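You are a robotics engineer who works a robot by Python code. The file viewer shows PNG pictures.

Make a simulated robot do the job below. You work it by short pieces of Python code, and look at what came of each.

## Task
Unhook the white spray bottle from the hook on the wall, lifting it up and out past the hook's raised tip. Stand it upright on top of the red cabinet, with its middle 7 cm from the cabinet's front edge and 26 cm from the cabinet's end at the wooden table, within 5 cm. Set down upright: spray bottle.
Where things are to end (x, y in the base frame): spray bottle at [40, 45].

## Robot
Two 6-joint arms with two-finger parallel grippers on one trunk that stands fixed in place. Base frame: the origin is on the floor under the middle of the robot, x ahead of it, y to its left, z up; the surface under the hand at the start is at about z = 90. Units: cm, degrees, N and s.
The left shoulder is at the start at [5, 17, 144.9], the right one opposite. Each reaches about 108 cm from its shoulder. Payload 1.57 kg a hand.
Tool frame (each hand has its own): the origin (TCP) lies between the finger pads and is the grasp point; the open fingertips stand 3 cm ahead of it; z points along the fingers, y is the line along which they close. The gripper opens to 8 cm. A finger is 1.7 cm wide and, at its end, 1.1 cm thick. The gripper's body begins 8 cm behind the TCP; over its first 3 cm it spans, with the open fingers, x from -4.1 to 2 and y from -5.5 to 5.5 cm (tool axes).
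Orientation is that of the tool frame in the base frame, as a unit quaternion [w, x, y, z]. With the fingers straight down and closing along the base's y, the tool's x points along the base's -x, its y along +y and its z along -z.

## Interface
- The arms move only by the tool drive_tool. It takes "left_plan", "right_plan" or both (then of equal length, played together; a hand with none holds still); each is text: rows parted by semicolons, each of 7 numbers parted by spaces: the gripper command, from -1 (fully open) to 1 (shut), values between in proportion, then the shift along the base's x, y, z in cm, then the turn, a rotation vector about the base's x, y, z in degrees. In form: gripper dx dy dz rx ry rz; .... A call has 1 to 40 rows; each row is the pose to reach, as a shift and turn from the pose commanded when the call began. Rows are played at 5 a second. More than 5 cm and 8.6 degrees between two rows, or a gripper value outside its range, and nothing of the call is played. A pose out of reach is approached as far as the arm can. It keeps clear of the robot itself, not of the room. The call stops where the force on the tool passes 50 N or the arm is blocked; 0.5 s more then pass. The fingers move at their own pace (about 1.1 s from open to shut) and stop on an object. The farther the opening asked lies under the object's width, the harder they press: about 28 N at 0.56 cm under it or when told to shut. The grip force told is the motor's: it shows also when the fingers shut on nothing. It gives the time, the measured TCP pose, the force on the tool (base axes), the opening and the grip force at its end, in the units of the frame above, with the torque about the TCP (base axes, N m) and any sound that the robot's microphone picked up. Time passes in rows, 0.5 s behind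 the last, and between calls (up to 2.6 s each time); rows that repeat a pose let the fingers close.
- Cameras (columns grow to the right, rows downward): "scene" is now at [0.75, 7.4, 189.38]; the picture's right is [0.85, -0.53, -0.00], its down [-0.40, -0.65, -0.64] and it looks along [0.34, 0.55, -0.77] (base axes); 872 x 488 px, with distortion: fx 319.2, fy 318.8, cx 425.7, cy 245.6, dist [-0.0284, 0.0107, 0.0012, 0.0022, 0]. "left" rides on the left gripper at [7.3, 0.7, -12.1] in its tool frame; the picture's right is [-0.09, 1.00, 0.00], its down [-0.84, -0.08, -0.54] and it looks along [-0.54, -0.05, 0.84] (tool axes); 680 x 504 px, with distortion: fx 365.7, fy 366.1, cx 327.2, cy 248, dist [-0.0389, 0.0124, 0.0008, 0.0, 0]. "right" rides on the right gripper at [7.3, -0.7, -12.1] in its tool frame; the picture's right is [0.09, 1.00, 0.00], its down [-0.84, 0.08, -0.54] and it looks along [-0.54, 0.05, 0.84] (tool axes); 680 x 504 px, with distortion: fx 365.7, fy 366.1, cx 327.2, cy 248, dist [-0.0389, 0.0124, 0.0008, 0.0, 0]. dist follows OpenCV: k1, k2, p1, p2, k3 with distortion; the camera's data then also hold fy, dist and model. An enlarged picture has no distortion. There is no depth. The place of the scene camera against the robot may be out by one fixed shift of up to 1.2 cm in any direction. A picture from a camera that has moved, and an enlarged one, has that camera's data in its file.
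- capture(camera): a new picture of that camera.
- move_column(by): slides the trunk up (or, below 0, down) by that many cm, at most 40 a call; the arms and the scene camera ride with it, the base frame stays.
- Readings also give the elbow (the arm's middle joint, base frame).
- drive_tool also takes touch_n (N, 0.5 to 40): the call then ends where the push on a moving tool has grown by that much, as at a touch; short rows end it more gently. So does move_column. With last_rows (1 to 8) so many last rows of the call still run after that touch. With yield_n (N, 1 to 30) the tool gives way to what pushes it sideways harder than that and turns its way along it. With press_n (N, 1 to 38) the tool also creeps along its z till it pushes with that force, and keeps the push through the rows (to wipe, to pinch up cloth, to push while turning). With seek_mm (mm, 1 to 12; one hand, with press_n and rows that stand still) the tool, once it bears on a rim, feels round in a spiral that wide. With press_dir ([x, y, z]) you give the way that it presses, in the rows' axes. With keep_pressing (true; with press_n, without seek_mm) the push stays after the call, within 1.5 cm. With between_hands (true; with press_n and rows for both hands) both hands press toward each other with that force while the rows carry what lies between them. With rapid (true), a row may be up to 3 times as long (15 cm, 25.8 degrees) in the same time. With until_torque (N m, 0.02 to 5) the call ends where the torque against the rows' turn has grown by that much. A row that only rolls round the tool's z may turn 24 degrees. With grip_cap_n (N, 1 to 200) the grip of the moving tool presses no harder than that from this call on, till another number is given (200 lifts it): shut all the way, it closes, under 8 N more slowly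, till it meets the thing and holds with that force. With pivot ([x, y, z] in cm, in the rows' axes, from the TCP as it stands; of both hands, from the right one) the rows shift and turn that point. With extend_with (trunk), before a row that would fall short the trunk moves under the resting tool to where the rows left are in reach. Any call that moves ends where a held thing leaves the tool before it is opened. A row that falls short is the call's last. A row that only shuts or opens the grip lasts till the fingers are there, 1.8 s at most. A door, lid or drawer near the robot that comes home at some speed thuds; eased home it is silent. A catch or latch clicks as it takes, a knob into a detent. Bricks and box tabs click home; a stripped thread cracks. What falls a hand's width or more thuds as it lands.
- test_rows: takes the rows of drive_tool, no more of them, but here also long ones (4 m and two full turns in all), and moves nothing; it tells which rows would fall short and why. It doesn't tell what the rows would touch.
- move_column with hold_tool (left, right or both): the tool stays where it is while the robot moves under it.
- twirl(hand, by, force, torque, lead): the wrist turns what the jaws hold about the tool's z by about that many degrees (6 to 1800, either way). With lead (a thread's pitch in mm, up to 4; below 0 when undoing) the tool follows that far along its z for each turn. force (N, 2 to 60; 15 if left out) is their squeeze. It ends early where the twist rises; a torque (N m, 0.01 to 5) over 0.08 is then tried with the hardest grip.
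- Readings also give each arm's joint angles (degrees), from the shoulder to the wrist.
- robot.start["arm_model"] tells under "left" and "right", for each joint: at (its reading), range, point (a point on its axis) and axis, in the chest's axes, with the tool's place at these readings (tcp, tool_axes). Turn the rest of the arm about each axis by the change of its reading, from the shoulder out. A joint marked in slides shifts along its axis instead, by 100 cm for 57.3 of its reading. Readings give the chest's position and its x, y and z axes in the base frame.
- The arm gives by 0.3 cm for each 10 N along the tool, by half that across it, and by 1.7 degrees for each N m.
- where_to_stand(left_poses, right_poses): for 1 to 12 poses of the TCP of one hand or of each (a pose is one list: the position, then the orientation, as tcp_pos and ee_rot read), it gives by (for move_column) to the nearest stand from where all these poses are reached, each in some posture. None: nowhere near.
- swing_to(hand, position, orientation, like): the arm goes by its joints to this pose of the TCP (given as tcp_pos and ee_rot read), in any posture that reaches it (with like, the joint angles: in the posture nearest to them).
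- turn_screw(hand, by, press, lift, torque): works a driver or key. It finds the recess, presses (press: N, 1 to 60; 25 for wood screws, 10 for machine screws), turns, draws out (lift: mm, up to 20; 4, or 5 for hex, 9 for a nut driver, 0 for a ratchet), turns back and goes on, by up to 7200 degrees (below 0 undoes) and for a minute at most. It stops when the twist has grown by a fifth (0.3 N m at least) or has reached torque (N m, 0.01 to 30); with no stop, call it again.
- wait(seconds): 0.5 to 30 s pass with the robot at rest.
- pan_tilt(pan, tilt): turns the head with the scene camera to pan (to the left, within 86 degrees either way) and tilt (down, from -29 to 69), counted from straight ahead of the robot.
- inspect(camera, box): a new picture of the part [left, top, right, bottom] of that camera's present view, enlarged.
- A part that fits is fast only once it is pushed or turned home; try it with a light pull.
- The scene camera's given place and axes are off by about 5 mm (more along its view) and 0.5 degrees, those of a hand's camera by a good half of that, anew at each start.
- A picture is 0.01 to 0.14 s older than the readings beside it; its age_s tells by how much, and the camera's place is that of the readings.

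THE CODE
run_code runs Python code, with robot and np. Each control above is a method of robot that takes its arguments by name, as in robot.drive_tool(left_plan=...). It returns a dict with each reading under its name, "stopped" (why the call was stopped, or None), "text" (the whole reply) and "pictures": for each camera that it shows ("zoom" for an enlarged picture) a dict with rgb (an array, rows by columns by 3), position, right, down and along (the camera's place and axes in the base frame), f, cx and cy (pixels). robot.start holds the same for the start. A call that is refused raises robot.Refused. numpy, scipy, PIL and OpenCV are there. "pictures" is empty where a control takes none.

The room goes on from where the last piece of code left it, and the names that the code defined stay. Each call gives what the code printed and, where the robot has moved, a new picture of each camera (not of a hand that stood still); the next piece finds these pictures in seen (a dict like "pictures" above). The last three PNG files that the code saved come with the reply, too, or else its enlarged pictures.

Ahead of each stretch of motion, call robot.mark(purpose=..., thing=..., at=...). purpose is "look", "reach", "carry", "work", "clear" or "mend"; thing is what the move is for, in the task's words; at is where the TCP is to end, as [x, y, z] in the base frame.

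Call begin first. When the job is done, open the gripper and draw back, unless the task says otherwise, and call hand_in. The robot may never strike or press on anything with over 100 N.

Request:
begin()

```text
The code runs in /workdir/runs/start0.
t: 0.0
left_tcp_pos: [79.39, 16.93, 122.87]
left_ee_rot: [-0.001, 0.0, 1.0, 0.0]
left_wrist_force: [0.4, 1.0, 0.8]
left_moment: [0.02, 0.03, 0.02]
left_width: 8.01
left_grasp_force: 0.1
left_joint angles: [0.0, 0.0, 8.7, 10.9, 0.0, -90.0, 0.0]
left_elbow: [69.35, 16.82, 144.96]
right_tcp_pos: [79.38, -16.94, 122.79]
right_ee_rot: [0.0, 0.0, 1.0, 0.0]
right_wrist_force: [-0.2, 0.6, -0.4]
right_moment: [-0.01, 0.02, 0.02]
right_width: 8.03
right_grasp_force: 0.1
right_joint angles: [0.0, 0.0, 8.0, 11.6, 0.0, -90.0, 0.0]
right_elbow: [69.21, -17.12, 144.96]
trunk travel left (down, up): [-95.4, 1.6]
chest position: [0.14, -0.02, 144.9]
chest axes: [[1.0, 0.0, -0.0009], [0.0, 1.0, 0.0], [0.0009, 0.0, 1.0]]
head pan, tilt: [58.2, 50.0]
at 0 s; pictures: scene, right, left
```

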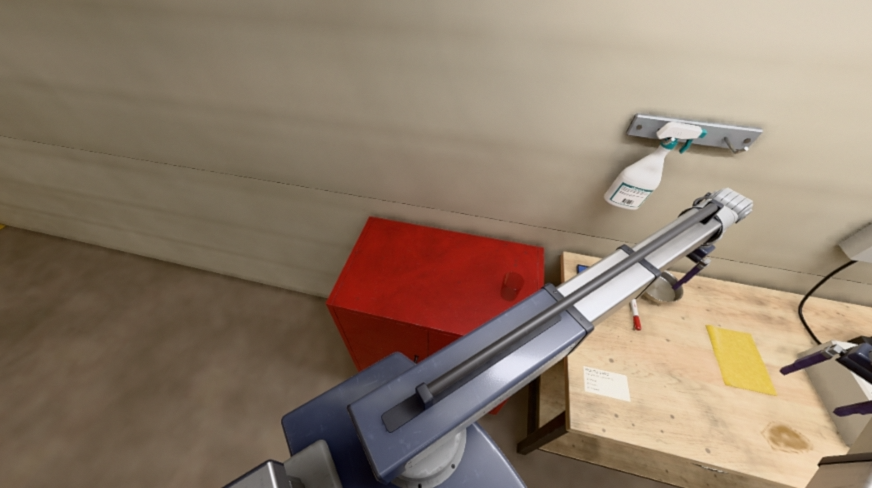

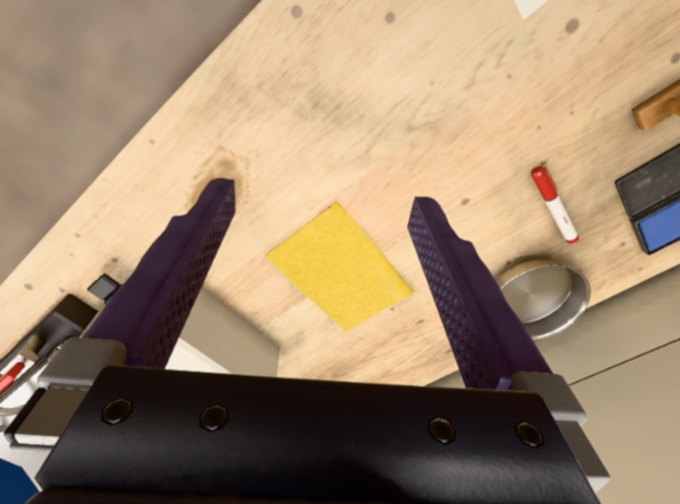

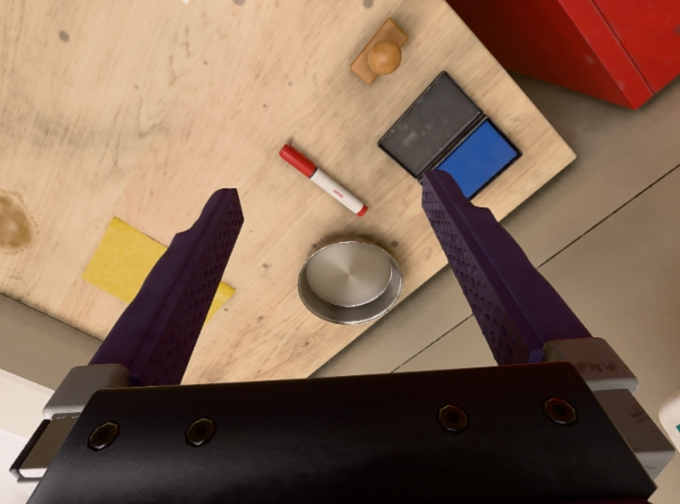

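```python
import json
s=robot.start
for k,v in s.items():
    if k not in('pictures','text'): print(k,v)
for c,p in s['pictures'].items():
    print(c,{k:v for k,v in p.items() if k!='rgb'})
z1=robot.inspect(camera='scene',box=[590,95,780,225])
z2=robot.inspect(camera='scene',box=[310,195,590,385])
print(z1['text'])
print({k:v for k,v in z1['pictures']['zoom'].items() if k!='rgb'}, z1['pictures']['zoom']['rgb'].shape)
```

```text
stopped None
t 0.0
left_tcp_pos [79.39, 16.93, 122.87]
left_ee_rot [-0.001, 0.0, 1.0, 0.0]
left_wrist_force [0.4, 1.0, 0.8]
left_moment [0.02, 0.03, 0.02]
left_width 8.01
left_grasp_force 0.1
left_joint angles [0.0, 0.0, 8.7, 10.9, 0.0, -90.0, 0.0]
left_elbow [69.35, 16.82, 144.96]
right_tcp_pos [79.38, -16.94, 122.79]
right_ee_rot [0.0, 0.0, 1.0, 0.0]
right_wrist_force [-0.2, 0.6, -0.4]
right_moment [-0.01, 0.02, 0.02]
right_width 8.03
right_grasp_force 0.1
right_joint angles [0.0, 0.0, 8.0, 11.6, 0.0, -90.0, 0.0]
right_elbow [69.21, -17.12, 144.96]
trunk travel left (down, up) [-95.4, 1.6]
chest position [0.14, -0.02, 144.9]
chest axes [[1.0, 0.0, -0.0009], [0.0, 1.0, 0.0], [0.0009, 0.0, 1.0]]
head pan, tilt [58.2, 50.0]
arm_model {'left': {'at': [0.0, 0.0, 8.75, 10.88, 0.0, -90.0, 0.0], 'range': [[-107.0, 107.0], [0.0, 0.0], [0.0, 14.0], [0.0, 14.0], [-164.0, 164.0], [-115.0, 115.0], [-172.0, 172.0]], 'point': [[4.88, 17.0, -10.93], [4.87, 17.0, 0.07], [48.13, 17.0, 0.11], [69.13, 17.0, 0.13], [69.13, 17.0, 0.13], [79.13, 17.0, 0.14], [79.13, 17.0, -6.36]], 'axis': [[-0.0009, 0.0, 1.0], [0.0, 0.0, 0.0], [1.0, 0.0, 0.0009], [1.0, 0.0, 0.0009], [-1.0, 0.0, -0.0009], [0.0, -1.0, -0.0001], [-0.0009, -0.0001, 1.0]], 'slides': [False, False, True, True, False, False, False], 'tcp': [79.15, 17.0, -21.86], 'tool_axes': [[-1.0, 0.0, -0.0009], [0.0, 1.0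, 0.0001], [0.0009, 0.0001, -1.0]]}, 'right': {'at': [0.0, 0.0, 8.01, 11.62, -0.01, -90.0, 0.0], 'range': [[-107.0, 107.0], [0.0, 0.0], [0.0, 14.0], [0.0, 14.0], [-164.0, 164.0], [-115.0, 115.0], [-172.0, 172.0]], 'point': [[4.88, -17.0, -10.93], [4.87, -17.0, 0.07], [46.84, -17.0, 0.11], [69.12, -17.0, 0.13], [69.12, -17.0, 0.13], [79.12, -17.0, 0.14], [79.13, -17.0, -6.36]], 'axis': [[0.0009, 0.0, -1.0], [0.0, 0.0, 0.0], [1.0, 0.0, 0.0009], [1.0, 0.0, 0.0009], [1.0, 0.0, 0.0009], [0.0, -1.0, 0.0001], [0.0009, -0.0001, -1.0]], 'slides': [False, False, True, True, False, False, False], 'tcp': [79.14, -17.0, -21.86], 'tool_axes': [[-1.0, 0.0, -0.0009], [0.0, 1.0, -0.0001], [0.0009, -0.0001, -1.0]]}}
scene {'position': array([  0.75,   7.4 , 189.38]), 'right': array([ 8.501e-01, -5.266e-01, -8.000e-04]), 'down': array([-0.4039, -0.651 , -0.6427]), 'along': array([ 0.3379,  0.5467, -0.7661]), 'f': 319.2, 'cx': 425.7, 'cy': 245.6, 'fy': 318.8, 'dist': array([-0.0284,  0.0107,  0.0012,  0.0022,  0.    ]), 'model': 'radial', 'age_s': 0.095}
right {'position': array([ 72.14, -17.47, 134.94]), 'right': array([-9.200e-02,  9.958e-01, -8.000e-04]), 'down': array([0.8373, 0.0778, 0.5411]), 'along': array([ 0.5389,  0.049 , -0.841 ]), 'f': 365.7, 'cx': 327.2, 'cy': 248.0, 'fy': 366.1, 'dist': array([-0.0389,  0.0124,  0.0008,  0.    ,  0.    ]), 'model': 'radial', 'age_s': 0.095}
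left {'position': array([ 72.01,  17.7 , 134.95]), 'right': array([ 0.0938,  0.9956, -0.0011]), 'down': array([ 0.837 , -0.0782,  0.5415]), 'along': array([ 0.539 , -0.0517, -0.8407]), 'f': 365.7, 'cx': 327.2, 'cy': 248.0, 'fy': 366.1, 'dist': array([-0.0389,  0.0124,  0.0008,  0.    ,  0.    ]), 'model': 'radial', 'age_s': 0.108}
3.67 times; it has an f, cx and cy of its own
{'position': array([  0.75,   7.4 , 189.38]), 'right': array([ 8.501e-01, -5.266e-01, -8.000e-04]), 'down': array([-0.4039, -0.651 , -0.6427]), 'along': array([ 0.3379,  0.5467, -0.7661]), 'f': 1170.9, 'cx': -524.3, 'cy': 563.5, 'age_s': 0.095} (487, 872, 3)
at 2 s; pictures: 002_zoom.png, 003_zoom.png
```

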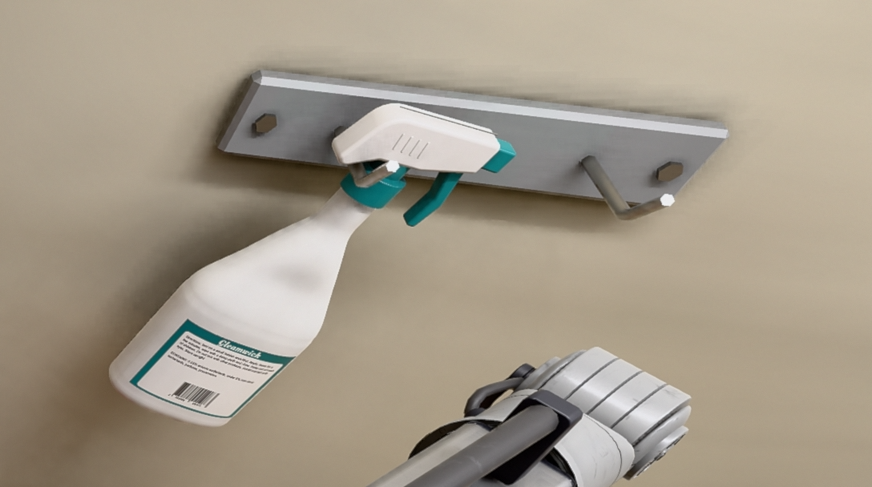

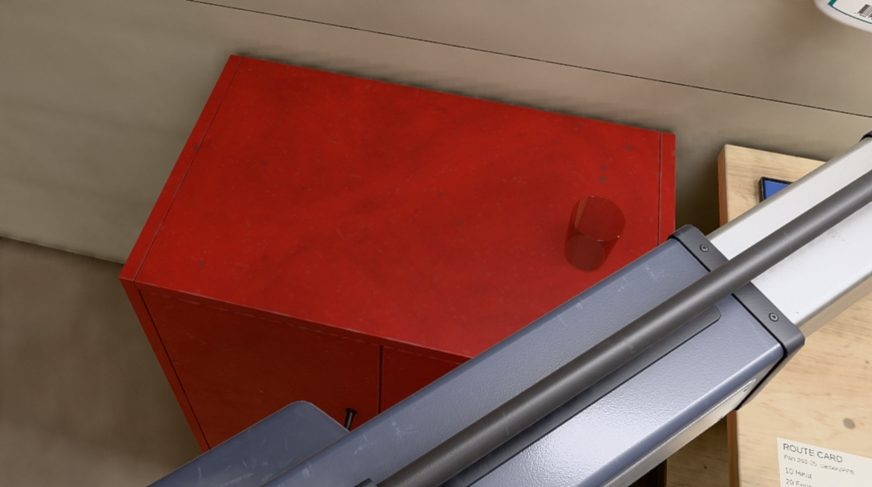

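```python
import cv2
from PIL import Image
from scipy.spatial.transform import Rotation as R
np.set_printoptions(precision=2,suppress=True)
def ray(p,u,v):
    K=np.array([[p['f'],0,p['cx']],[0,p.get('fy',p['f']),p['cy']],[0,0,1.]])
    d=np.array(p.get('dist',np.zeros(5)),float)
    x,y=cv2.undistortPointsIter(np.array([[[u,v]]],float),K,d,None,None,(3,100,1e-9))[0,0]
    r=x*np.array(p['right'])+y*np.array(p['down'])+np.array(p['along'])
    return np.array(p['position'],float),r/np.linalg.norm(r)
def onz(p,u,v,z):
    o,r=ray(p,u,v); return o+r*(z-o[2])/r[2]
def onplane(p,u,v,n,d):
    o,r=ray(p,u,v); n=np.array(n); return o+r*(d-o@n)/(r@n)
def tri(*rs):
    A=np.zeros((3,3));b=np.zeros(3)
    for o,r in rs:
        M=np.eye(3)-np.outer(r,r);A+=M;b+=M@o
    X=np.linalg.solve(A,b)
    return X,[float(np.linalg.norm(np.cross(X-o,r))) for o,r in rs]
def proj(p,X):
    X=np.atleast_2d(np.array(X,float))-np.array(p['position'])
    C=np.stack([X@p['right'],X@p['down'],X@p['along']],1)
    K=np.array([[p['f'],0,p['cx']],[0,p.get('fy',p['f']),p['cy']],[0,0,1.]])
    return cv2.projectPoints(C,np.zeros(3),np.zeros(3),K,np.array(p.get('dist',np.zeros(5)),float))[0][:,0]
S=s['pictures']['scene'];L=s['pictures']['left'];Rr=s['pictures']['right']
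Z1=z1['pictures']['zoom'];Z2=z2['pictures']['zoom']
print('table corner',tri(ray(Z2,724,145),ray(L,576,156)))
print('marker',tri(ray(Rr,537,168),ray(L,281,148),ray(S,638,330)))
print('cloth',tri(ray(Rr,337,203),ray(L,115,216),ray(S,725,384)))
print('cab corner',tri(ray(Z2,675,134),ray(L,636,108)))
for uv in [(562,252),(700,277),(800,295),(568,428),(800,483)]: print(uv,onz(S,*uv,90))
for uv in [(576,156),(460,255),(310,375),(445,0)]: print(uv,onz(L,*uv,90))
for uv in [(678,267),(430,385),(260,2),(2,282)]: print(uv,onz(Rr,*uv,90))
z3=robot.inspect(camera='scene',box=[625,105,770,175])
z4=robot.inspect(camera='left',box=[430,0,680,190])
z5=robot.inspect(camera='scene',box=[585,135,730,216])
```

```text
table corner (array([89.17, 46.68, 91.03]), [0.4601234161690632, 0.46012341616904795])
marker (array([85.55, 10.28, 90.43]), [0.5837170193270682, 0.3898899473969487, 0.7629856561414862])
cloth (array([ 93.24, -14.7 ,  89.47]), [0.7657973352998867, 0.2410163311862726, 0.6702845248365279])
cab corner (array([83.81, 52.  , 91.49]), [0.3411317201617449, 0.34113172016173793])
(562, 252) [89.2  46.74 90.  ]
(700, 277) [124.7   10.46  90.  ]
(800, 295) [147.79 -13.06  90.  ]
(568, 428) [43.26  1.73 90.  ]
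(800, 483) [ 83.31 -37.23  90.  ]
(576, 156) [89.87 47.88 90.  ]
(460, 255) [103.89  34.48  90.  ]
(310, 375) [128.95   9.02  90.  ]
(445, 0) [71.68 29.89 90.  ]
(678, 267) [99.34 39.65 90.  ]
(430, 385) [130.55   7.94  90.  ]
(260, 2) [ 71.51 -24.54  90.  ]
(2, 282) [112.1  -65.91  90.  ]
at 2 s; pictures: 004_zoom.png, 005_zoom.png, 006_zoom.png
```

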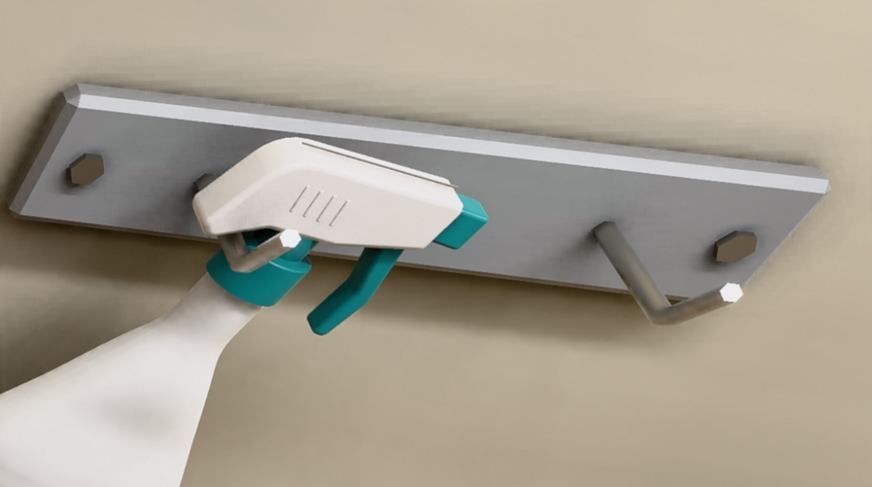

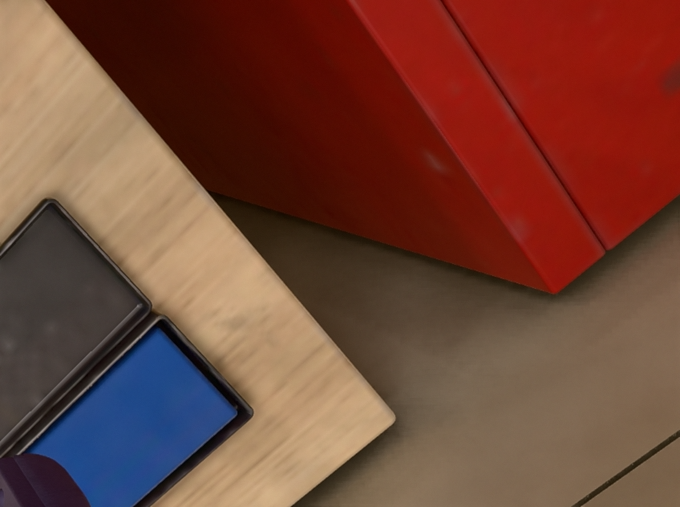

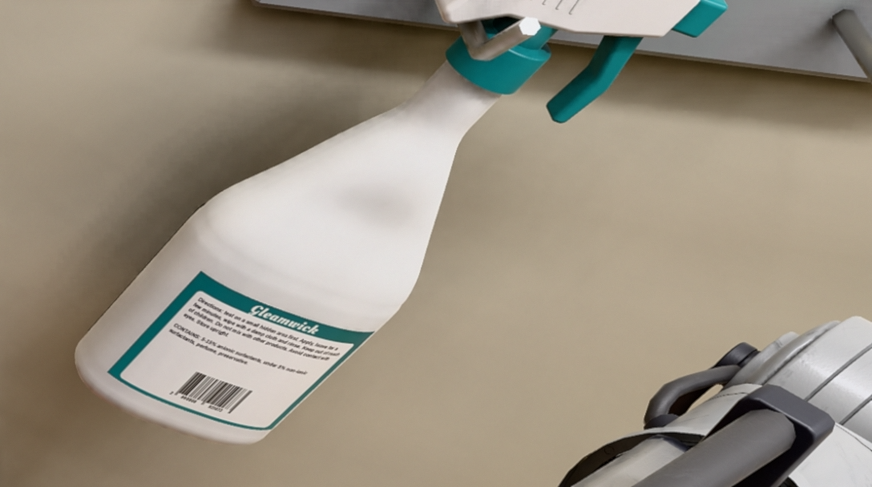

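```python
Z3=z3['pictures']['zoom'];Z4=z4['pictures']['zoom'];Z5=z5['pictures']['zoom']
for uv in [(10,226),(170,262),(325,298)]: print('floor',onz(S,*uv,0))
for uv in [(2,237),(120,263)]: print('floor',onz(Z2,*uv,0))
def plane_of(p,a,b):
    o,r1=ray(p,*a);_,r2=ray(p,*b);n=np.cross(r1,r2);n/=np.linalg.norm(n);return n,n@o
P1=plane_of(Z2,(190,1),(870,116));P2=plane_of(L,(678,171),(400,371));P3=plane_of(Rr,(678,339),(572,384))
for Pa,Pb in[(P1,P2),(P1,P3)]:
    d=np.cross(Pa[0],Pb[0]);d/=np.linalg.norm(d)
    X=np.linalg.solve(np.array([Pa[0],Pb[0],[0,1,0]]),[Pa[1],Pb[1],40]);print(d,X,X[:2]@[.714,.7])
print('cab corner',tri(ray(Z2,675,134),ray(Z4,555,294)))
print('table corner',tri(ray(Z2,724,145),ray(Z4,396,420)))
for z in(90,92):
  for uv in [(675,134),(232,55),(120,277),(472,358),(675,230)]: print(z,uv,onz(Z2,*uv,z))
```

```text
floor [-201.39  345.95    0.  ]
floor [-88.76 231.12   0.  ]
floor [  1.11 139.11   0.  ]
floor [-22.82 163.76  -0.  ]
floor [  1.8  138.86   0.  ]
[-0.66 -0.32  0.68] [-158.08   40.    276.98] -84.87015951936924
[ 0.68 -0.73  0.02] [ 96.59  40.   101.21] 96.96685444599206
cab corner (array([84.07, 52.15, 91.23]), [0.3789678735301321, 0.37896787353014116])
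table corner (array([89.31, 46.77, 90.95]), [0.5301868891835049, 0.530186889183509])
90 (675, 134) [84.75 52.35 90.  ]
90 (232, 55) [ 32.49 105.71  90.  ]
90 (120, 277) [ 0.51 74.25 90.  ]
90 (472, 358) [35.  38.9 90. ]
90 (675, 230) [71.58 39.26 90.  ]
92 (675, 134) [83.06 51.44 92.  ]
92 (232, 55) [ 31.86 103.73  92.  ]
92 (120, 277) [ 0.51 72.91 92.  ]
92 (472, 358) [34.31 38.27 92.  ]
92 (675, 230) [70.16 38.61 92.  ]
at 2 s; pictures: none, as the robot has not moved
```

```python
ang=np.radians(44.4)
n=np.array([np.cos(ang),np.sin(ang),0]);t=np.array([-np.sin(ang),np.cos(ang),0]);zz=np.array([0,0,1.])
W=np.array([n,t,zz])
def w(X): return W@np.array(X)
def b(Xw): return W.T@np.array(Xw,float)
D=98.3
for nm,uv,d in [('plate TL back',(78,84),D),('plate TR back',(819,167),D),('plate BL',(10,208),D-.6),('plate TL front',(78,108),D-1),('plate TR front',(825,193),D-1),('plate BL front',(21,215),D-1),('bolt L',(85,170),D-1.2),('bolt R',(737,247),D-1.2),('hook R root',(603,231),D-1),('hook L root',(205,184),D-1)]:
    print(nm,w(onplane(Z3,*uv,n,d)))
tR=w(onplane(Z3,603,231,n,D-1))[1];tL=w(onplane(Z3,205,184,n,D-1))[1]
for nm,uv,tt in[('R bend',(662,316),tR),('R tip',(731,293),tR),('L bend',(241,265),tL),('L tip',(289,238),tL)]:
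    print(nm,w(onplane(Z3,*uv,t,tt)))
for d in (91,93):
  for nm,P,uv in[('head top',Z3,(295,140)),('nozzle',Z3,(475,220)),('collar',Z5,(497,60)),('shoulderL',Z5,(205,205)),('shoulderR',Z5,(412,295)),('botL',Z5,(76,355)),('botR',Z5,(268,438)),('neckL',Z5,(410,103)),('neckR',Z5,(458,147))]:
    print(d,nm,w(onplane(P,*uv,n,d)))
print(w([5,17,0]),w(s['left_tcp_pos']),w([40,45,91]))
print('cup base',w(onz(Z2,586,252,91)))
```

```text
plate TL back [ 98.3  -30.63 147.55]
plate TR back [ 98.3  -59.96 147.47]
plate BL [ 97.7  -30.32 141.77]
plate TL front [ 97.3  -30.75 146.95]
plate TR front [ 97.3  -60.24 146.88]
plate BL front [ 97.3  -30.77 141.71]
bolt L [ 97.1  -32.29 144.29]
bolt R [ 97.1  -58.7  144.23]
hook R root [ 97.3  -53.6  144.15]
hook L root [ 97.3  -37.43 144.19]
R bend [ 90.48 -53.6  144.22]
R tip [ 88.18 -53.6  146.75]
L bend [ 90.43 -37.43 144.24]
L tip [ 88.28 -37.43 146.79]
91 head top [ 91.   -36.76 149.55]
91 nozzle [ 91.   -44.94 147.1 ]
91 collar [ 91.   -38.51 143.7 ]
91 shoulderL [ 91.   -30.53 134.71]
91 shoulderR [ 91.   -41.37 131.37]
91 botL [ 91.   -28.51 124.97]
91 botR [ 91.   -39.4  121.54]
91 neckL [ 91.   -36.28 141.2 ]
91 neckR [ 91.   -39.21 139.38]
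93 head top [ 93.   -37.74 148.62]
93 nozzle [ 93.   -46.11 146.11]
93 collar [ 93.   -39.52 142.63]
93 shoulderL [ 93.   -31.36 133.43]
93 shoulderR [ 93.   -42.45 130.01]
93 botL [ 93.   -29.29 123.46]
93 botR [ 93.   -40.44 119.95]
93 neckL [ 93.   -37.24 140.07]
93 neckR [ 93.   -40.24 138.21]
[15.47  8.65  0.  ] [ 68.57 -43.45 122.87] [60.06  4.16 91.  ]
cup base [71.14 -9.66 91.  ]
at 2 s; pictures: none, as the robot has not moved
```

```python
robot.mark(purpose='look',thing='wooden table under the right arm',at=[79.4,16.9,122.9])
r=robot.pan_tilt(pan=10,tilt=45)
print(r['text'])
```

```text
t: 3.5
left_tcp_pos: [79.36, 16.9, 122.87]
left_ee_rot: [-0.001, 0.0, 1.0, 0.0]
left_wrist_force: [0.0, -0.2, -0.3]
left_moment: [0.01, 0.01, 0.01]
left_width: 8.01
left_grasp_force: 0.1
left_joint angles: [0.0, 0.0, 8.7, 10.9, 0.0, -90.1, 0.0]
left_elbow: [69.35, 16.82, 144.96]
right_tcp_pos: [79.36, -16.97, 122.79]
right_ee_rot: [0.0, 0.0, 1.0, 0.0]
right_wrist_force: [-0.1, -0.3, -0.7]
right_moment: [-0.02, 0.0, -0.01]
right_width: 8.03
right_grasp_force: 0.0
right_joint angles: [0.0, 0.0, 8.0, 11.6, 0.0, -90.1, 0.0]
right_elbow: [69.13, -17.14, 144.98]
trunk travel left (down, up): [-95.4, 1.6]
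chest position: [0.14, -0.02, 144.9]
chest axes: [[1.0, 0.0, -0.0009], [0.0, 1.0, 0.0], [0.0009, 0.0, 1.0]]
head pan, tilt: [10.1, 45.1]
at 4 s; pictures: scene
```

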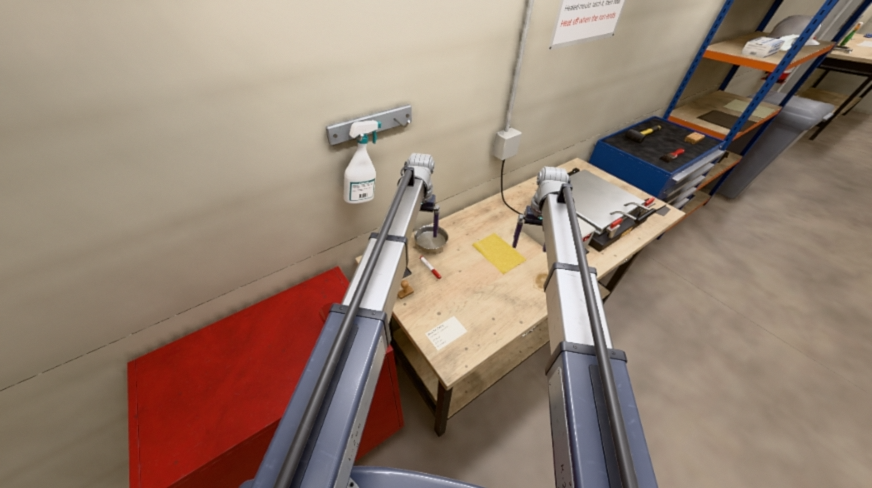

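```python
S2=seen['scene'];print({k:v for k,v in S2.items() if k!='rgb'})
Z6=robot.inspect(camera='scene',box=[320,110,410,210])['pictures']['zoom']
Z7=robot.inspect(camera='scene',box=[335,115,395,155])['pictures']['zoom']
def Rtool(yaw,pitch=0,up=True,roll=0):
    # yaw from wall normal n (deg, + to the left), pitch down
    a=np.radians(yaw);p=np.radians(pitch)
    z=(np.cos(a)*n+np.sin(a)*t)*np.cos(p)-zz*np.sin(p)
    x=zz-(zz@z)*z;x/=np.linalg.norm(x)
    if not up:x=-x
    y=np.cross(z,x)
    return R.from_rotvec(z*np.radians(roll))*R.from_matrix(np.array([x,y,z]).T)
def q(Rm):
    x,y,z,w_=Rm.as_quat();return [w_,x,y,z]
def Rq(qq): return R.from_quat([qq[1],qq[2],qq[3],qq[0]])
for up in(True,False):
    for P,yaw in [([92.5,-38.5,140],0),([92.5,-38.5,144],0),([80,-38.5,144],0),([60,4.2,110],60),([60,4.2,110],45),([60,4.2,110],-70)]:
        try:
            r=robot.where_to_stand(left_poses=[list(map(float,list(b(P))+q(Rtool(yaw,0,up))))]);print(up,P,yaw,r['text'])
        except Exception as e: print(e)
print(robot.test_rows(left_plan='-1 0 0 -2 0 0 0;-1 0 0 -5 0 0 0;-1 0 0 -10 0 0 0;-1 0 0 -20 0 0 0')['text'])
print(robot.test_rows(left_plan='-1 0 0 -2 0 0 0;-1 0 0 -5 0 0 0;-1 0 0 -10 0 0 0;-1 0 0 -20 0 0 0',right_plan='-1 0 0 -2 0 0 0;-1 0 0 -5 0 0 0;-1 0 0 -10 0 0 0;-1 0 0 -20 0 0 0')['text'])
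```

```text
{'position': array([  5.25,   1.61, 190.14]), 'right': array([ 0.18, -0.98, -0.  ]), 'down': array([-0.7 , -0.12, -0.71]), 'along': array([ 0.69,  0.12, -0.71]), 'f': 319.2, 'cx': 425.7, 'cy': 245.6, 'fy': 318.8, 'dist': array([-0.03,  0.01,  0.  ,  0.  ,  0.  ]), 'model': 'radial', 'age_s': 0.095}
True [92.5, -38.5, 140] 0 by: None
True [92.5, -38.5, 144] 0 by: None
True [80, -38.5, 144] 0 by: None
True [60, 4.2, 110] 60 by: None
True [60, 4.2, 110] 45 by: None
True [60, 4.2, 110] -70 by: None
False [92.5, -38.5, 140] 0 by: None
False [92.5, -38.5, 144] 0 by: None
False [80, -38.5, 144] 0 by: None
False [60, 4.2, 110] 60 by: None
False [60, 4.2, 110] 45 by: None
False [60, 4.2, 110] -70 by: None
left hand would fall short: row 1, 2, 3, 4 (row 1: the arm can't take that pose from this posture; short by 2.0 cm and 0.0 degrees; the last pose is in reach with the trunk moved by -20.0 cm; with extend_with the robot looks for a place from which the rows are in reach)
left hand would fall short: row 1, 2, 3, 4 (row 1: the arm can't take that pose from this posture; short by 2.0 cm and 0.0 degrees; the last pose is in reach with the trunk moved by -20.0 cm; with extend_with the robot looks for a place from which the rows are in reach)
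right hand would fall short: row 1, 2, 3, 4 (row 1: the arm can't take that pose from this posture; short by 2.0 cm and 0.0 degrees; the last pose is in reach with the trunk moved by -20.0 cm; with extend_with the robot looks for a place from which the rows are in reach)
at 6 s; pictures: scene, 009_zoom.png, 010_zoom.png
```

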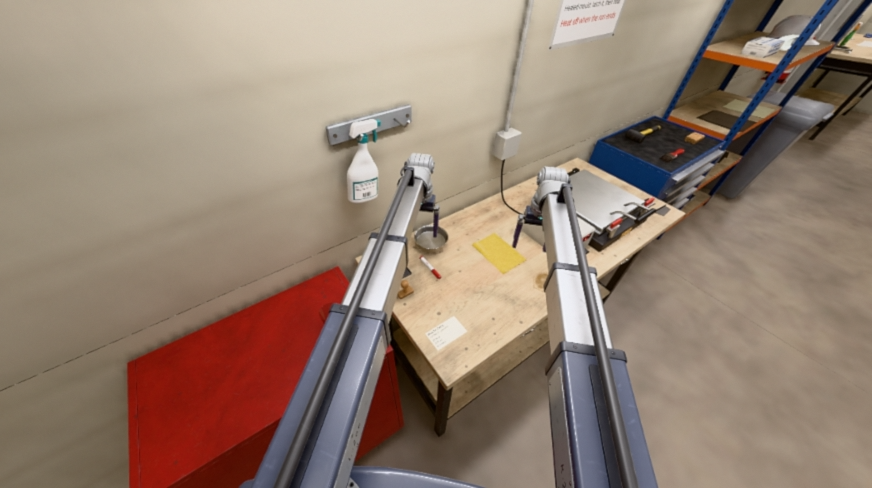

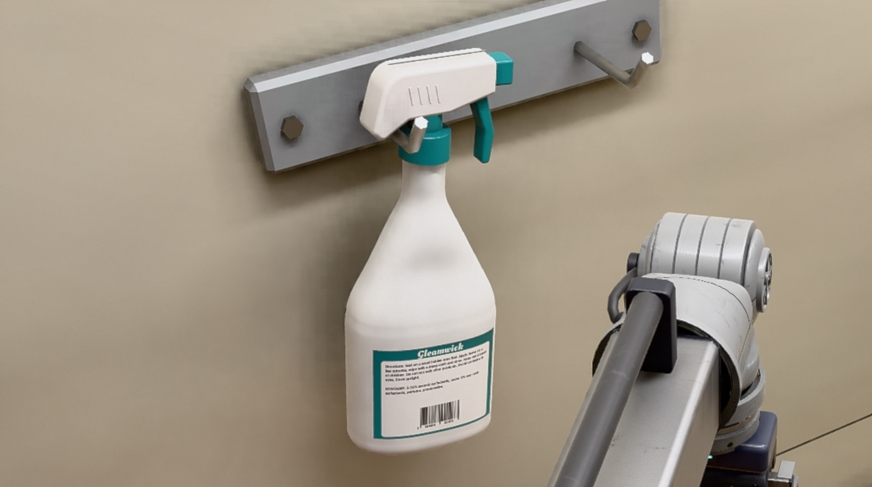

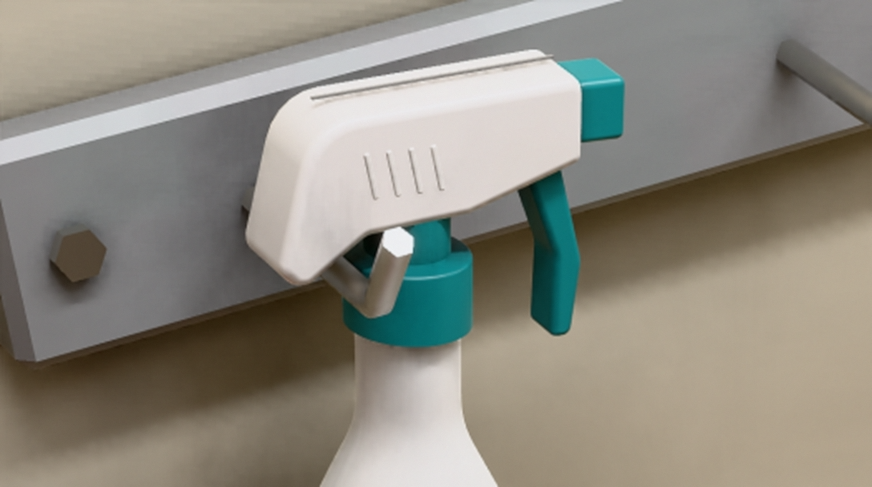

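```python
for up in(True,False):
    for P,yaw in [([92.5,-38.5,144.9],0),([92.5,-38.5,139.9],0),([92.5,-38.5,134.9],0),([92.5,-38.5,144.9],-20),([60,4.2,144.9],60),([60,4.2,104.9],60),([60,4.2,144.9],-70)]:
        try:
            r=robot.where_to_stand(left_poses=[list(map(float,list(b(P))+q(Rtool(yaw,0,up))))]);print(up,P,yaw,r['text'])
        except Exception as e: print(e)
print(robot.where_to_stand(left_poses=[[79.4,16.9,122.9,0,0,1,0]])['text'])
print(robot.where_to_stand(left_poses=[[79.4,16.9,115.3,0,0,1,0]])['text'])
R0=Rq(s['left_ee_rot']);P0=np.array(s['left_tcp_pos'])
def row(g,dp,rv): return ' '.join('%.3f'%v for v in [g,*dp,*rv])
for up in(True,False):
    Rt=Rtool(0,0,up);rv=(Rt*R0.inv()).as_rotvec(degrees=True)
    print(up,rv,robot.test_rows(left_plan=row(-1,b([80,-38.5,144.9])-P0,rv))['text'])
```

```text
True [92.5, -38.5, 144.9] 0 by: 0.0
True [92.5, -38.5, 139.9] 0 by: None
True [92.5, -38.5, 134.9] 0 by: -10.0
True [92.5, -38.5, 144.9] -20 by: 0.0
True [60, 4.2, 144.9] 60 by: 0.0
True [60, 4.2, 104.9] 60 by: -40.0
True [60, 4.2, 144.9] -70 by: None
False [92.5, -38.5, 144.9] 0 by: 0.0
False [92.5, -38.5, 139.9] 0 by: None
False [92.5, -38.5, 134.9] 0 by: -10.0
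False [92.5, -38.5, 144.9] -20 by: 0.0
False [60, 4.2, 144.9] 60 by: 0.0
False [60, 4.2, 104.9] 60 by: -40.0
False [60, 4.2, 144.9] -70 by: None
by: 0.0
by: None
True [ 101.12   41.27 -101.32] left hand would fall short: row 1 (row 1: the arm can't take that pose from this posture; short by 25.3 cm and 149.0 degrees; another posture of the arm reaches the last pose; with extend_with the robot looks for a place from which the rows are in reach)
False [ 34.76 -85.17  34.69] left hand would fall short: row 1 (row 1: the arm can't take that pose from this posture; short by 25.3 cm and 98.0 degrees; another posture of the arm reaches the last pose; with extend_with the robot looks for a place from which the rows are in reach)
at 6 s; pictures: scene
```

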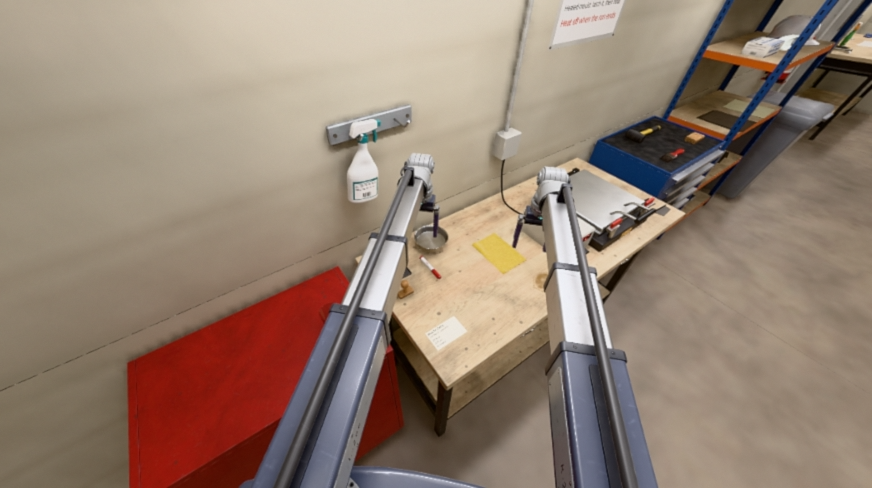

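```python
ims=[];ZS=[]
for i in range(8):
    r=robot.inspect(camera='scene',box=[320,110,410,210]);Z=r['pictures']['zoom'];ZS.append(Z);ims.append(Z['rgb'][:,320:540]);print(r['text'],r.get('t'))
Image.fromarray(np.hstack(ims)).save('sway.png')
```

```text
4.80 times; it has an f, cx and cy of its own None
4.80 times; it has an f, cx and cy of its own None
4.80 times; it has an f, cx and cy of its own None
4.80 times; it has an f, cx and cy of its own None
4.80 times; it has an f, cx and cy of its own None
4.80 times; it has an f, cx and cy of its own None
4.80 times; it has an f, cx and cy of its own None
4.80 times; it has an f, cx and cy of its own None
at 6 s; pictures: sway.png
```

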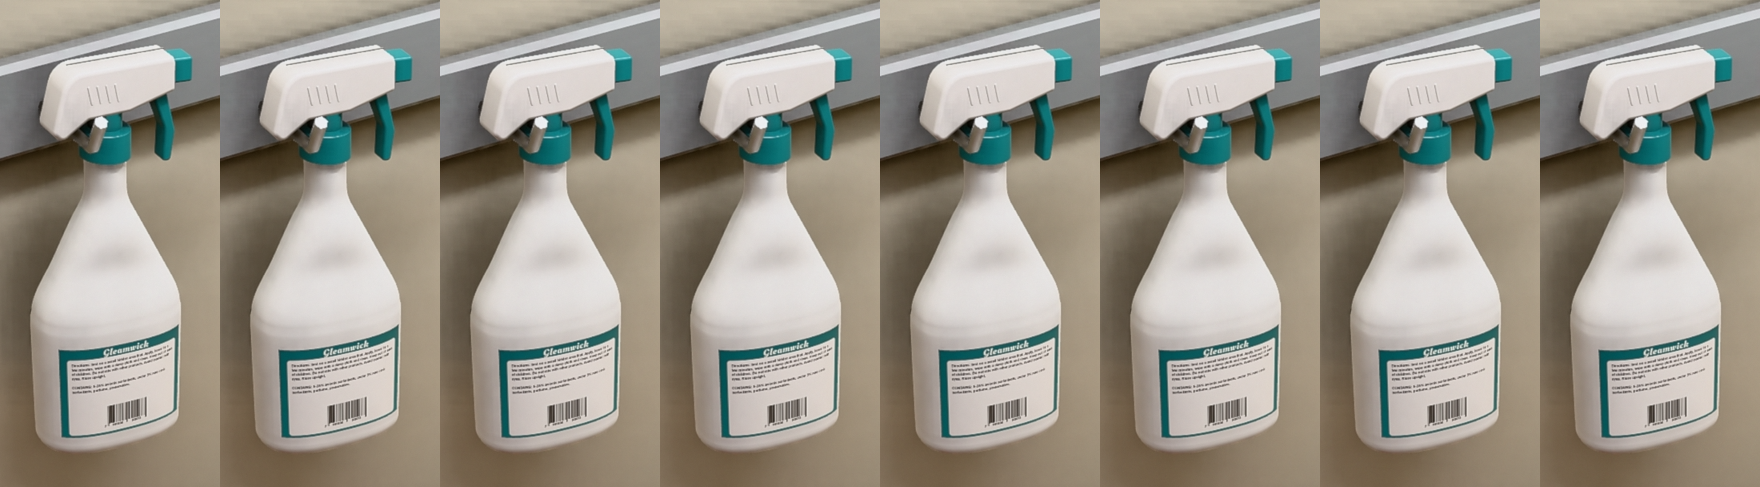

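```python
print('bolt L',w(onplane(Z7,79,255,n,97.1)),'R root',w(onplane(Z7,790,53,n,97.3)))
print('L tip',w(onplane(Z7,398,242,n,88.2)),'bend',w(onplane(Z7,372,305,n,90.45)))
print('tri boltL',w(tri(ray(Z7,79,255),ray(Z3,85,170))[0]),'tri tip',w(tri(ray(Z7,398,242),ray(Z3,289,238))[0]))
print('tri rib',w(tri(ray(Z7,375,199),ray(Z3,292,211))[0]),w(tri(ray(Z7,442,190),ray(Z3,333,226))[0]))
d=94.2
pts={}
for nm,P,uv in[('collarTL',Z7,(345,283)),('collarTR',Z7,(473,262)),('collarBL',Z7,(344,320)),('collarBR',Z7,(472,322)),('neckTL',Z7,(355,340)),('neckTR',Z7,(461,342)),('neckBL',Z7,(354,410)),('neckBR',Z7,(463,412)),('trig',Z7,(551,328)),('beak',Z7,(272,262)),('headtop',Z7,(312,96)),('headtop2',Z7,(552,55)),
   ('shL',Z6,(346,312)),('shR',Z6,(495,300)),('botL',Z6,(348,430)),('botR',Z6,(491,415))]:
    pts[nm]=w(onplane(P,*uv,n,d));print(nm,pts[nm])
for nm,uv in[('beak f',(305,283)),('notch',(365,233)),('under',(470,209))]: print(nm,w(onplane(Z7,*uv,n,92.8)))
```

```text
bolt L [ 97.1  -31.75 144.91] R root [ 97.3  -52.93 144.92]
L tip [ 88.2  -36.79 147.44] bend [ 90.45 -36.77 144.89]
tri boltL [ 91.75 -30.08 147.23] tri tip [ 83.11 -34.74 149.75]
tri rib [ 84.03 -34.72 150.4 ] [ 84.06 -36.4  150.07]
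collarTL [ 94.2  -37.63 143.69]
collarTR [ 94.2  -41.28 143.26]
collarBL [ 94.2  -37.44 142.72]
collarBR [ 94.2  -41.01 141.64]
neckTL [ 94.2  -37.65 142.1 ]
neckTR [ 94.2  -40.62 141.18]
neckBL [ 94.2  -37.31 140.21]
neckBR [ 94.2  -40.39 139.22]
trig [ 94.2  -43.28 140.82]
beak [ 94.2  -35.76 144.79]
headtop [ 94.2  -37.56 148.68]
headtop2 [ 94.2  -44.25 148.09]
shL [ 94.2  -31.81 132.88]
shR [ 94.2  -42.88 129.92]
botL [ 94.2  -30.19 123.66]
botR [ 94.2  -41.36 120.38]
beak f [ 92.8  -36.01 144.72]
notch [ 92.8  -37.83 145.56]
under [ 92.8  -40.79 145.41]
at 6 s; pictures: none, as the robot has not moved
```

```python
RT0=R.from_matrix(np.array([[-1,0,0],[0,1,0],[0,0,-1.]]).T)
SH=np.array([5.05,16.95,0])
def fk(j,zc):
    q1,rr,q5,q6,q7=j
    Rm=R.from_euler('z',q1,degrees=True)*R.from_euler('x',-q5,degrees=True)*R.from_euler('y',-(q6+90),degrees=True)*R.from_euler('z',q7,degrees=True)*RT0
    wr=SH+np.array([rr*np.cos(np.radians(q1)),rr*np.sin(np.radians(q1)),zc])
    return wr+22*Rm.apply([0,0,1]),Rm
from scipy.optimize import least_squares
def ik(P,Rm,j0):
    def f(x):
        p,r_=fk(x[:5],x[5]);return np.r_[p-P,(r_*Rm.inv()).as_rotvec(degrees=True)]
    x=least_squares(f,np.r_[j0,P[2]]).x;return x[:5],x[5]
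def ease(N):
    u=np.arange(1,N+1)/N;return 0.5-0.5*np.cos(np.pi*u)
Rg=Rtool(0,0,False,9);print('tool x in wall frame',w(Rg.apply([1,0,0])))
j1,zc=ik(b([81,-39.3,144.9]),Rg,[0,64,-90,-48,90]);print(j1,zc)
j0=np.array([0,74.3,0,-90,0.]);p0,r0=fk(j0,144.9);print(p0)
N=22;Lrows=[];Rrows=[];pp,rp=p0,r0
for e in ease(N):
    p,r_=fk(j0+(j1-j0)*e,144.9)
    Lrows.append(row(-1+0.9*e,p-p0,(r_*r0.inv()).as_rotvec(degrees=True)))
    Rrows.append(row(-1,np.array([-31,-7,0])*e,[0,0,0]))
    print(w(p),round(np.linalg.norm(p-pp),1),round(np.degrees((r_*rp.inv()).magnitude()),1));pp,rp=p,r_
print(robot.test_rows(left_plan=';'.join(Lrows),right_plan=';'.join(Rrows))['text'])
```

```text
tool x in wall frame [ 0.    0.16 -0.99]
[ -3.32  64.71 -90.   -47.72  81.  ] 144.90000000072712
[ 79.35  16.95 122.9 ]
[ 68.68 -43.32 122.9 ] 0.2 0.6
[ 69.08 -43.07 122.91] 0.5 1.9
[ 69.72 -42.65 122.97] 0.8 3.1
[ 70.61 -42.08 123.11] 1.1 4.2
[ 71.7  -41.39 123.39] 1.3 5.2
[ 72.97 -40.61 123.87] 1.6 6.1
[ 74.35 -39.78 124.61] 1.8 6.7
[ 75.78 -38.96 125.64] 1.9 7.2
[ 77.19 -38.21 126.96] 2.1 7.5
[ 78.5  -37.58 128.56] 2.2 7.6
[ 79.65 -37.12 130.39] 2.2 7.6
[ 80.58 -36.84 132.38] 2.2 7.4
[ 81.26 -36.77 134.43] 2.2 7.0
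[ 81.69 -36.88 136.45] 2.1 6.5
[ 81.9  -37.14 138.36] 1.9 5.9
[ 81.91 -37.51 140.07] 1.8 5.3
[ 81.79 -37.93 141.56] 1.5 4.5
[ 81.59 -38.36 142.77] 1.3 3.7
[ 81.37 -38.74 143.71] 1.0 2.9
[ 81.18 -39.04 144.38] 0.8 2.1
[ 81.05 -39.23 144.77] 0.5 1.3
[ 81.  -39.3 144.9] 0.2 0.4
every row is in reach
at 6 s; pictures: scene
```

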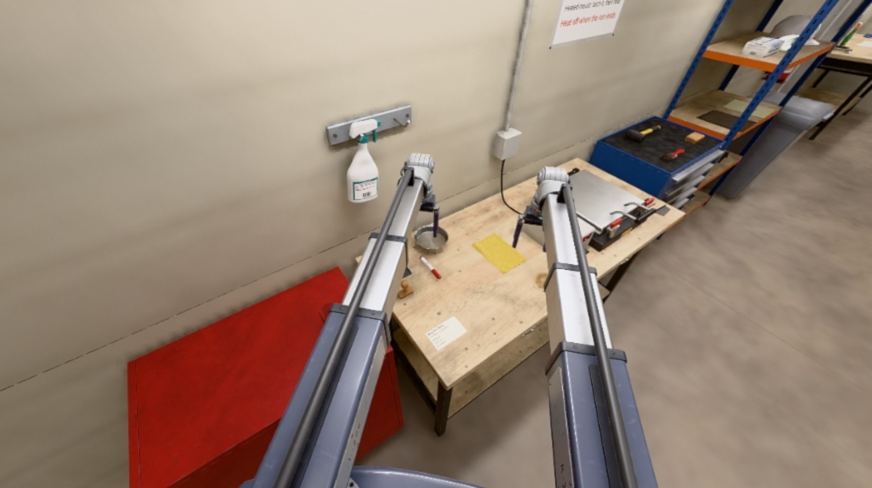

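```python
robot.mark(purpose='reach',thing='white spray bottle',at=[float(v) for v in b([93.2,-39.3,140])])
r=robot.drive_tool(left_plan=';'.join(Lrows),right_plan=';'.join(Rrows));print(r['text']);last=r
print(w(r['left_tcp_pos']))
```

```text
t: 11.9
left_tcp_pos: [85.21, 28.7, 144.87]
left_ee_rot: [0.631, -0.216, 0.673, 0.319]
left_wrist_force: [0.0, 0.0, 0.2]
left_moment: [-0.02, 0.01, 0.02]
left_width: 4.36
left_grasp_force: 0.1
left_joint angles: [-3.2, 0.0, 6.1, 8.0, -90.1, -47.8, 81.1]
left_elbow: [59.55, 14.12, 144.82]
right_tcp_pos: [48.29, -24.03, 122.78]
right_ee_rot: [0.0, 0.0, 1.0, 0.0]
right_wrist_force: [-0.3, 0.8, -0.4]
right_moment: [0.01, -0.02, 0.02]
right_width: 8.03
right_grasp_force: 0.1
right_joint angles: [9.2, 0.0, 0.1, 2.1, 0.0, -90.1, -9.2]
right_elbow: [38.39, -22.34, 144.69]
left joints allow a turn about the tool's z of: [250.0, -90.0]
right joints allow a turn about the tool's z of: [180.0, -160.0]
trunk travel left (down, up): [-95.4, 1.6]
chest position: [0.05, 0.02, 144.81]
chest axes: [[1.0, 0.0, -0.0004], [0.0, 1.0, 0.0001], [0.0004, -0.0001, 1.0]]
head pan, tilt: [10.1, 45.1]
[ 80.96 -39.11 144.87]
at 12 s; pictures: scene, right, left
```

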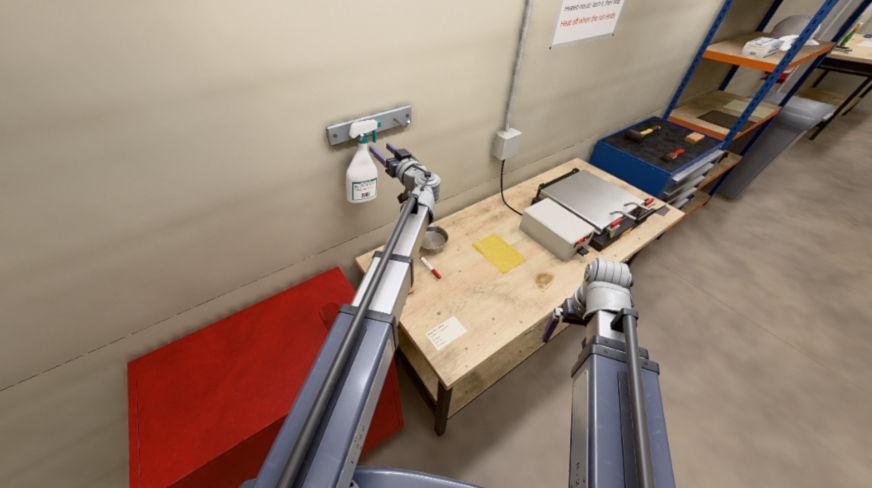

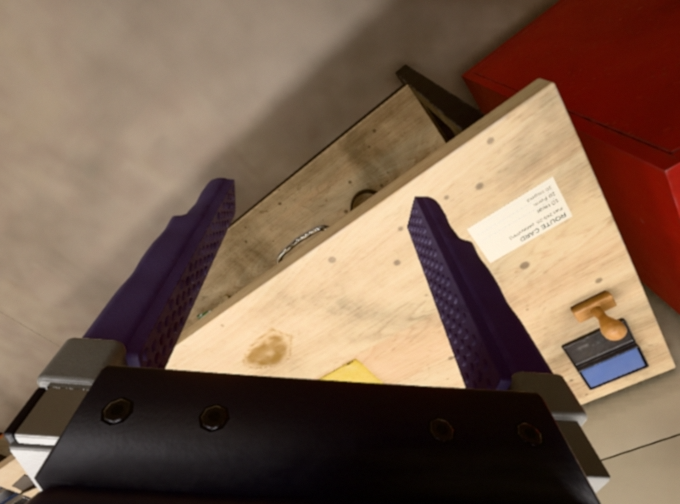

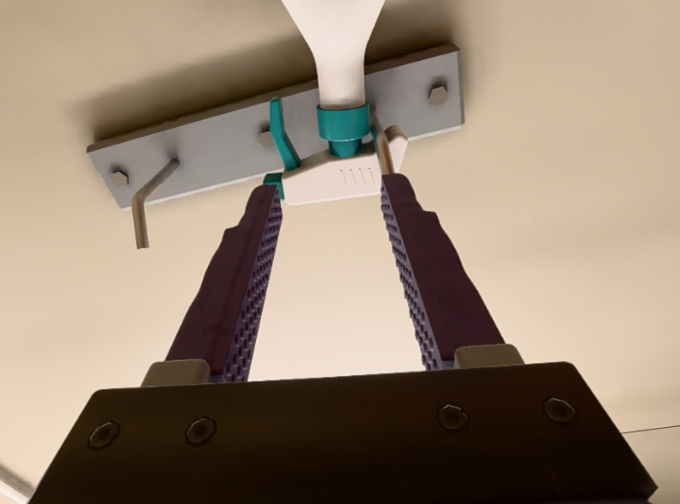

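```python
L1=seen['left'];R1=seen['right'];S3=seen['scene']
ZL1=robot.inspect(camera='left',box=[200,20,480,228])['pictures']['zoom']
Z8=robot.inspect(camera='scene',box=[335,115,395,155])['pictures']['zoom']
def T(*a):
    X,e=tri(*[ray(p,*uv) for p,uv in a]);return w(X),np.round(e,2)
print('boltL',T((L1,(438,95)),(Z7,(79,255))),T((L1,(438,95)),(Z3,(85,170))))
print('boltR',T((L1,(119,178)),(Z6,(642,30))),T((L1,(119,178)),(Z3,(737,247))))
print('tipR',T((L1,(142,247)),(Z6,(648,58))),T((L1,(142,247)),(Z3,(731,293))))
print('bendR',T((L1,(137,197)),(Z6,(632,82))),T((L1,(137,197)),(Z3,(662,316))))
```

```text
boltL (array([ 96.78, -31.2 , 144.71]), array([0.57, 0.57])) (array([ 95.87, -31.38, 144.52]), array([0.56, 0.56]))
boltR (array([ 98.08, -57.99, 144.64]), array([0.47, 0.47])) (array([ 97.02, -57.67, 144.48]), array([0.8, 0.8]))
tipR (array([ 88.97, -52.89, 147.2 ]), array([0.47, 0.47])) (array([ 88.24, -52.71, 146.97]), array([0.76, 0.76]))
bendR (array([ 91.43, -53.01, 144.61]), array([0.5, 0.5])) (array([ 90.49, -52.69, 144.43]), array([0.76, 0.76]))
at 12 s; pictures: 057_zoom.png, 058_zoom.png
```

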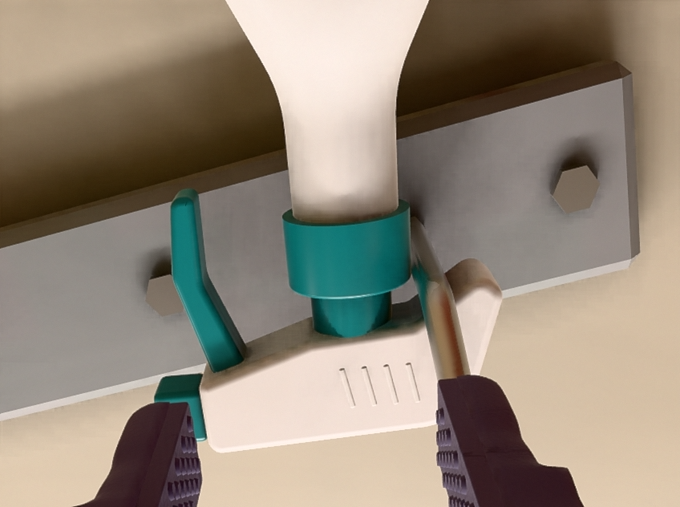

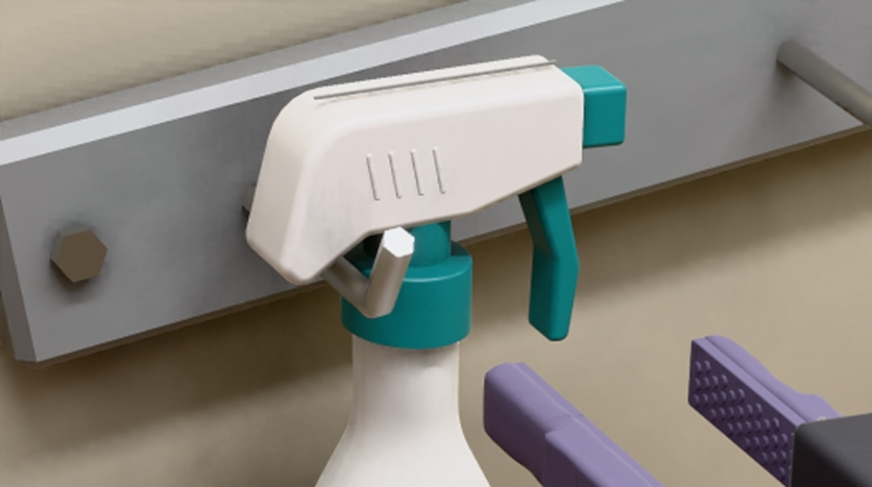

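```python
print('rib1 bot',T((ZL1,(409,363)),(Z8,(377,200))),'rib4 bot',T((ZL1,(342,368)),(Z8,(444,193))))
print('rib1 top',T((ZL1,(419,401)),(Z8,(368,153))),'rib4 top',T((ZL1,(354,407)),(Z8,(436,147))))
print('trig',T((ZL1,(185,194)),(Z8,(549,332))))
print('boltL',T((ZL1,(575,189)),(Z8,(80,257))))
for d in(93.5,94.2):
  for nm,uv in[('neck top',(345,213)),('neck mid',(343,165)),('neck low',(340,115)),('cone',(327,2)),('neckL',(397,165)),('neckR',(288,165)),('collarBL',(410,207)),('collarBR',(282,217)),('collarTL',(411,277)),('collarTR',(289,287)),('trig',(185,192)),('trig in',(198,195)),('beak',(478,272))]:
    print(d,nm,w(onplane(ZL1,*uv,n,d)))
print('root',w(onplane(ZL1,408,225,n,97.2)),'bend',w(onplane(ZL1,437,290,n,90.5)))
Pt=np.array(last['left_tcp_pos']);Rt=Rq(last['left_ee_rot'])
for sy in(-1,1):
    X=Pt+Rt.apply([0,sy*2.18,3]);print(w(X),proj(ZL1,X),proj(Z8,X))
print('table front', w(onz(R1,552,83,90)),w(onz(R1,180,343,90)),'right tcp',w(last['right_tcp_pos']))
print('cab corner',T((R1,(667,170)),(S3,(388,349))),w(onz(R1,667,170,90)))
```

```text
rib1 bot (array([ 91.5 , -37.23, 146.78]), array([0.53, 0.53])) rib4 bot (array([ 91.56, -39.04, 146.48]), array([0.54, 0.54]))
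rib1 top (array([ 91.56, -37.18, 147.98]), array([0.55, 0.55])) rib4 top (array([ 91.58, -38.99, 147.69]), array([0.55, 0.55]))
trig (array([ 92.83, -42.01, 141.35]), array([0.55, 0.55]))
boltL (array([ 96.69, -31.2 , 144.75]), array([0.51, 0.51]))
93.5 neck top [ 93.5  -37.59 142.74]
93.5 neck mid [ 93.5  -37.37 141.57]
93.5 neck low [ 93.5  -37.18 140.4 ]
93.5 cone [ 93.5  -36.93 137.97]
93.5 neckL [ 93.5  -36.   141.92]
93.5 neckR [ 93.5  -38.76 141.21]
93.5 collarBL [ 93.5  -35.87 143.02]
93.5 collarBR [ 93.5  -39.25 142.42]
93.5 collarTL [ 93.5  -36.18 144.86]
93.5 collarTR [ 93.5  -39.56 144.28]
93.5 trig [ 93.5  -41.58 141.18]
93.5 trig in [ 93.5  -41.27 141.33]
93.5 beak [ 93.5  -34.35 145.18]
94.2 neck top [ 94.2  -37.59 142.89]
94.2 neck mid [ 94.2  -37.37 141.68]
94.2 neck low [ 94.2  -37.17 140.48]
94.2 cone [ 94.2  -36.92 137.98]
94.2 neckL [ 94.2  -35.96 142.04]
94.2 neckR [ 94.2  -38.8  141.31]
94.2 collarBL [ 94.2  -35.82 143.18]
94.2 collarBR [ 94.2  -39.31 142.56]
94.2 collarTL [ 94.2  -36.15 145.06]
94.2 collarTR [ 94.2  -39.62 144.47]
94.2 trig [ 94.2  -41.7  141.28]
94.2 trig in [ 94.2  -41.38 141.44]
94.2 beak [ 94.2  -34.26 145.4 ]
root [ 97.2  -35.8  144.34] bend [ 90.5  -35.76 144.45]
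[ 83.97 -41.25 144.53] [[199.85 462.15]] [[656.06 373.04]]
[ 83.95 -36.95 145.21] [[426.01 443.49]] [[496.78 395.86]]
table front [ 33.51 -30.42  90.  ] [ 33.85 -97.47  90.  ] right tcp [ 17.69 -50.96 122.78]
cab corner (array([ 55.15, -21.1 ,  87.84]), array([0.19, 0.19])) [ 53.4 -22.3  90. ]
at 12 s; pictures: none, as the robot has not moved
```

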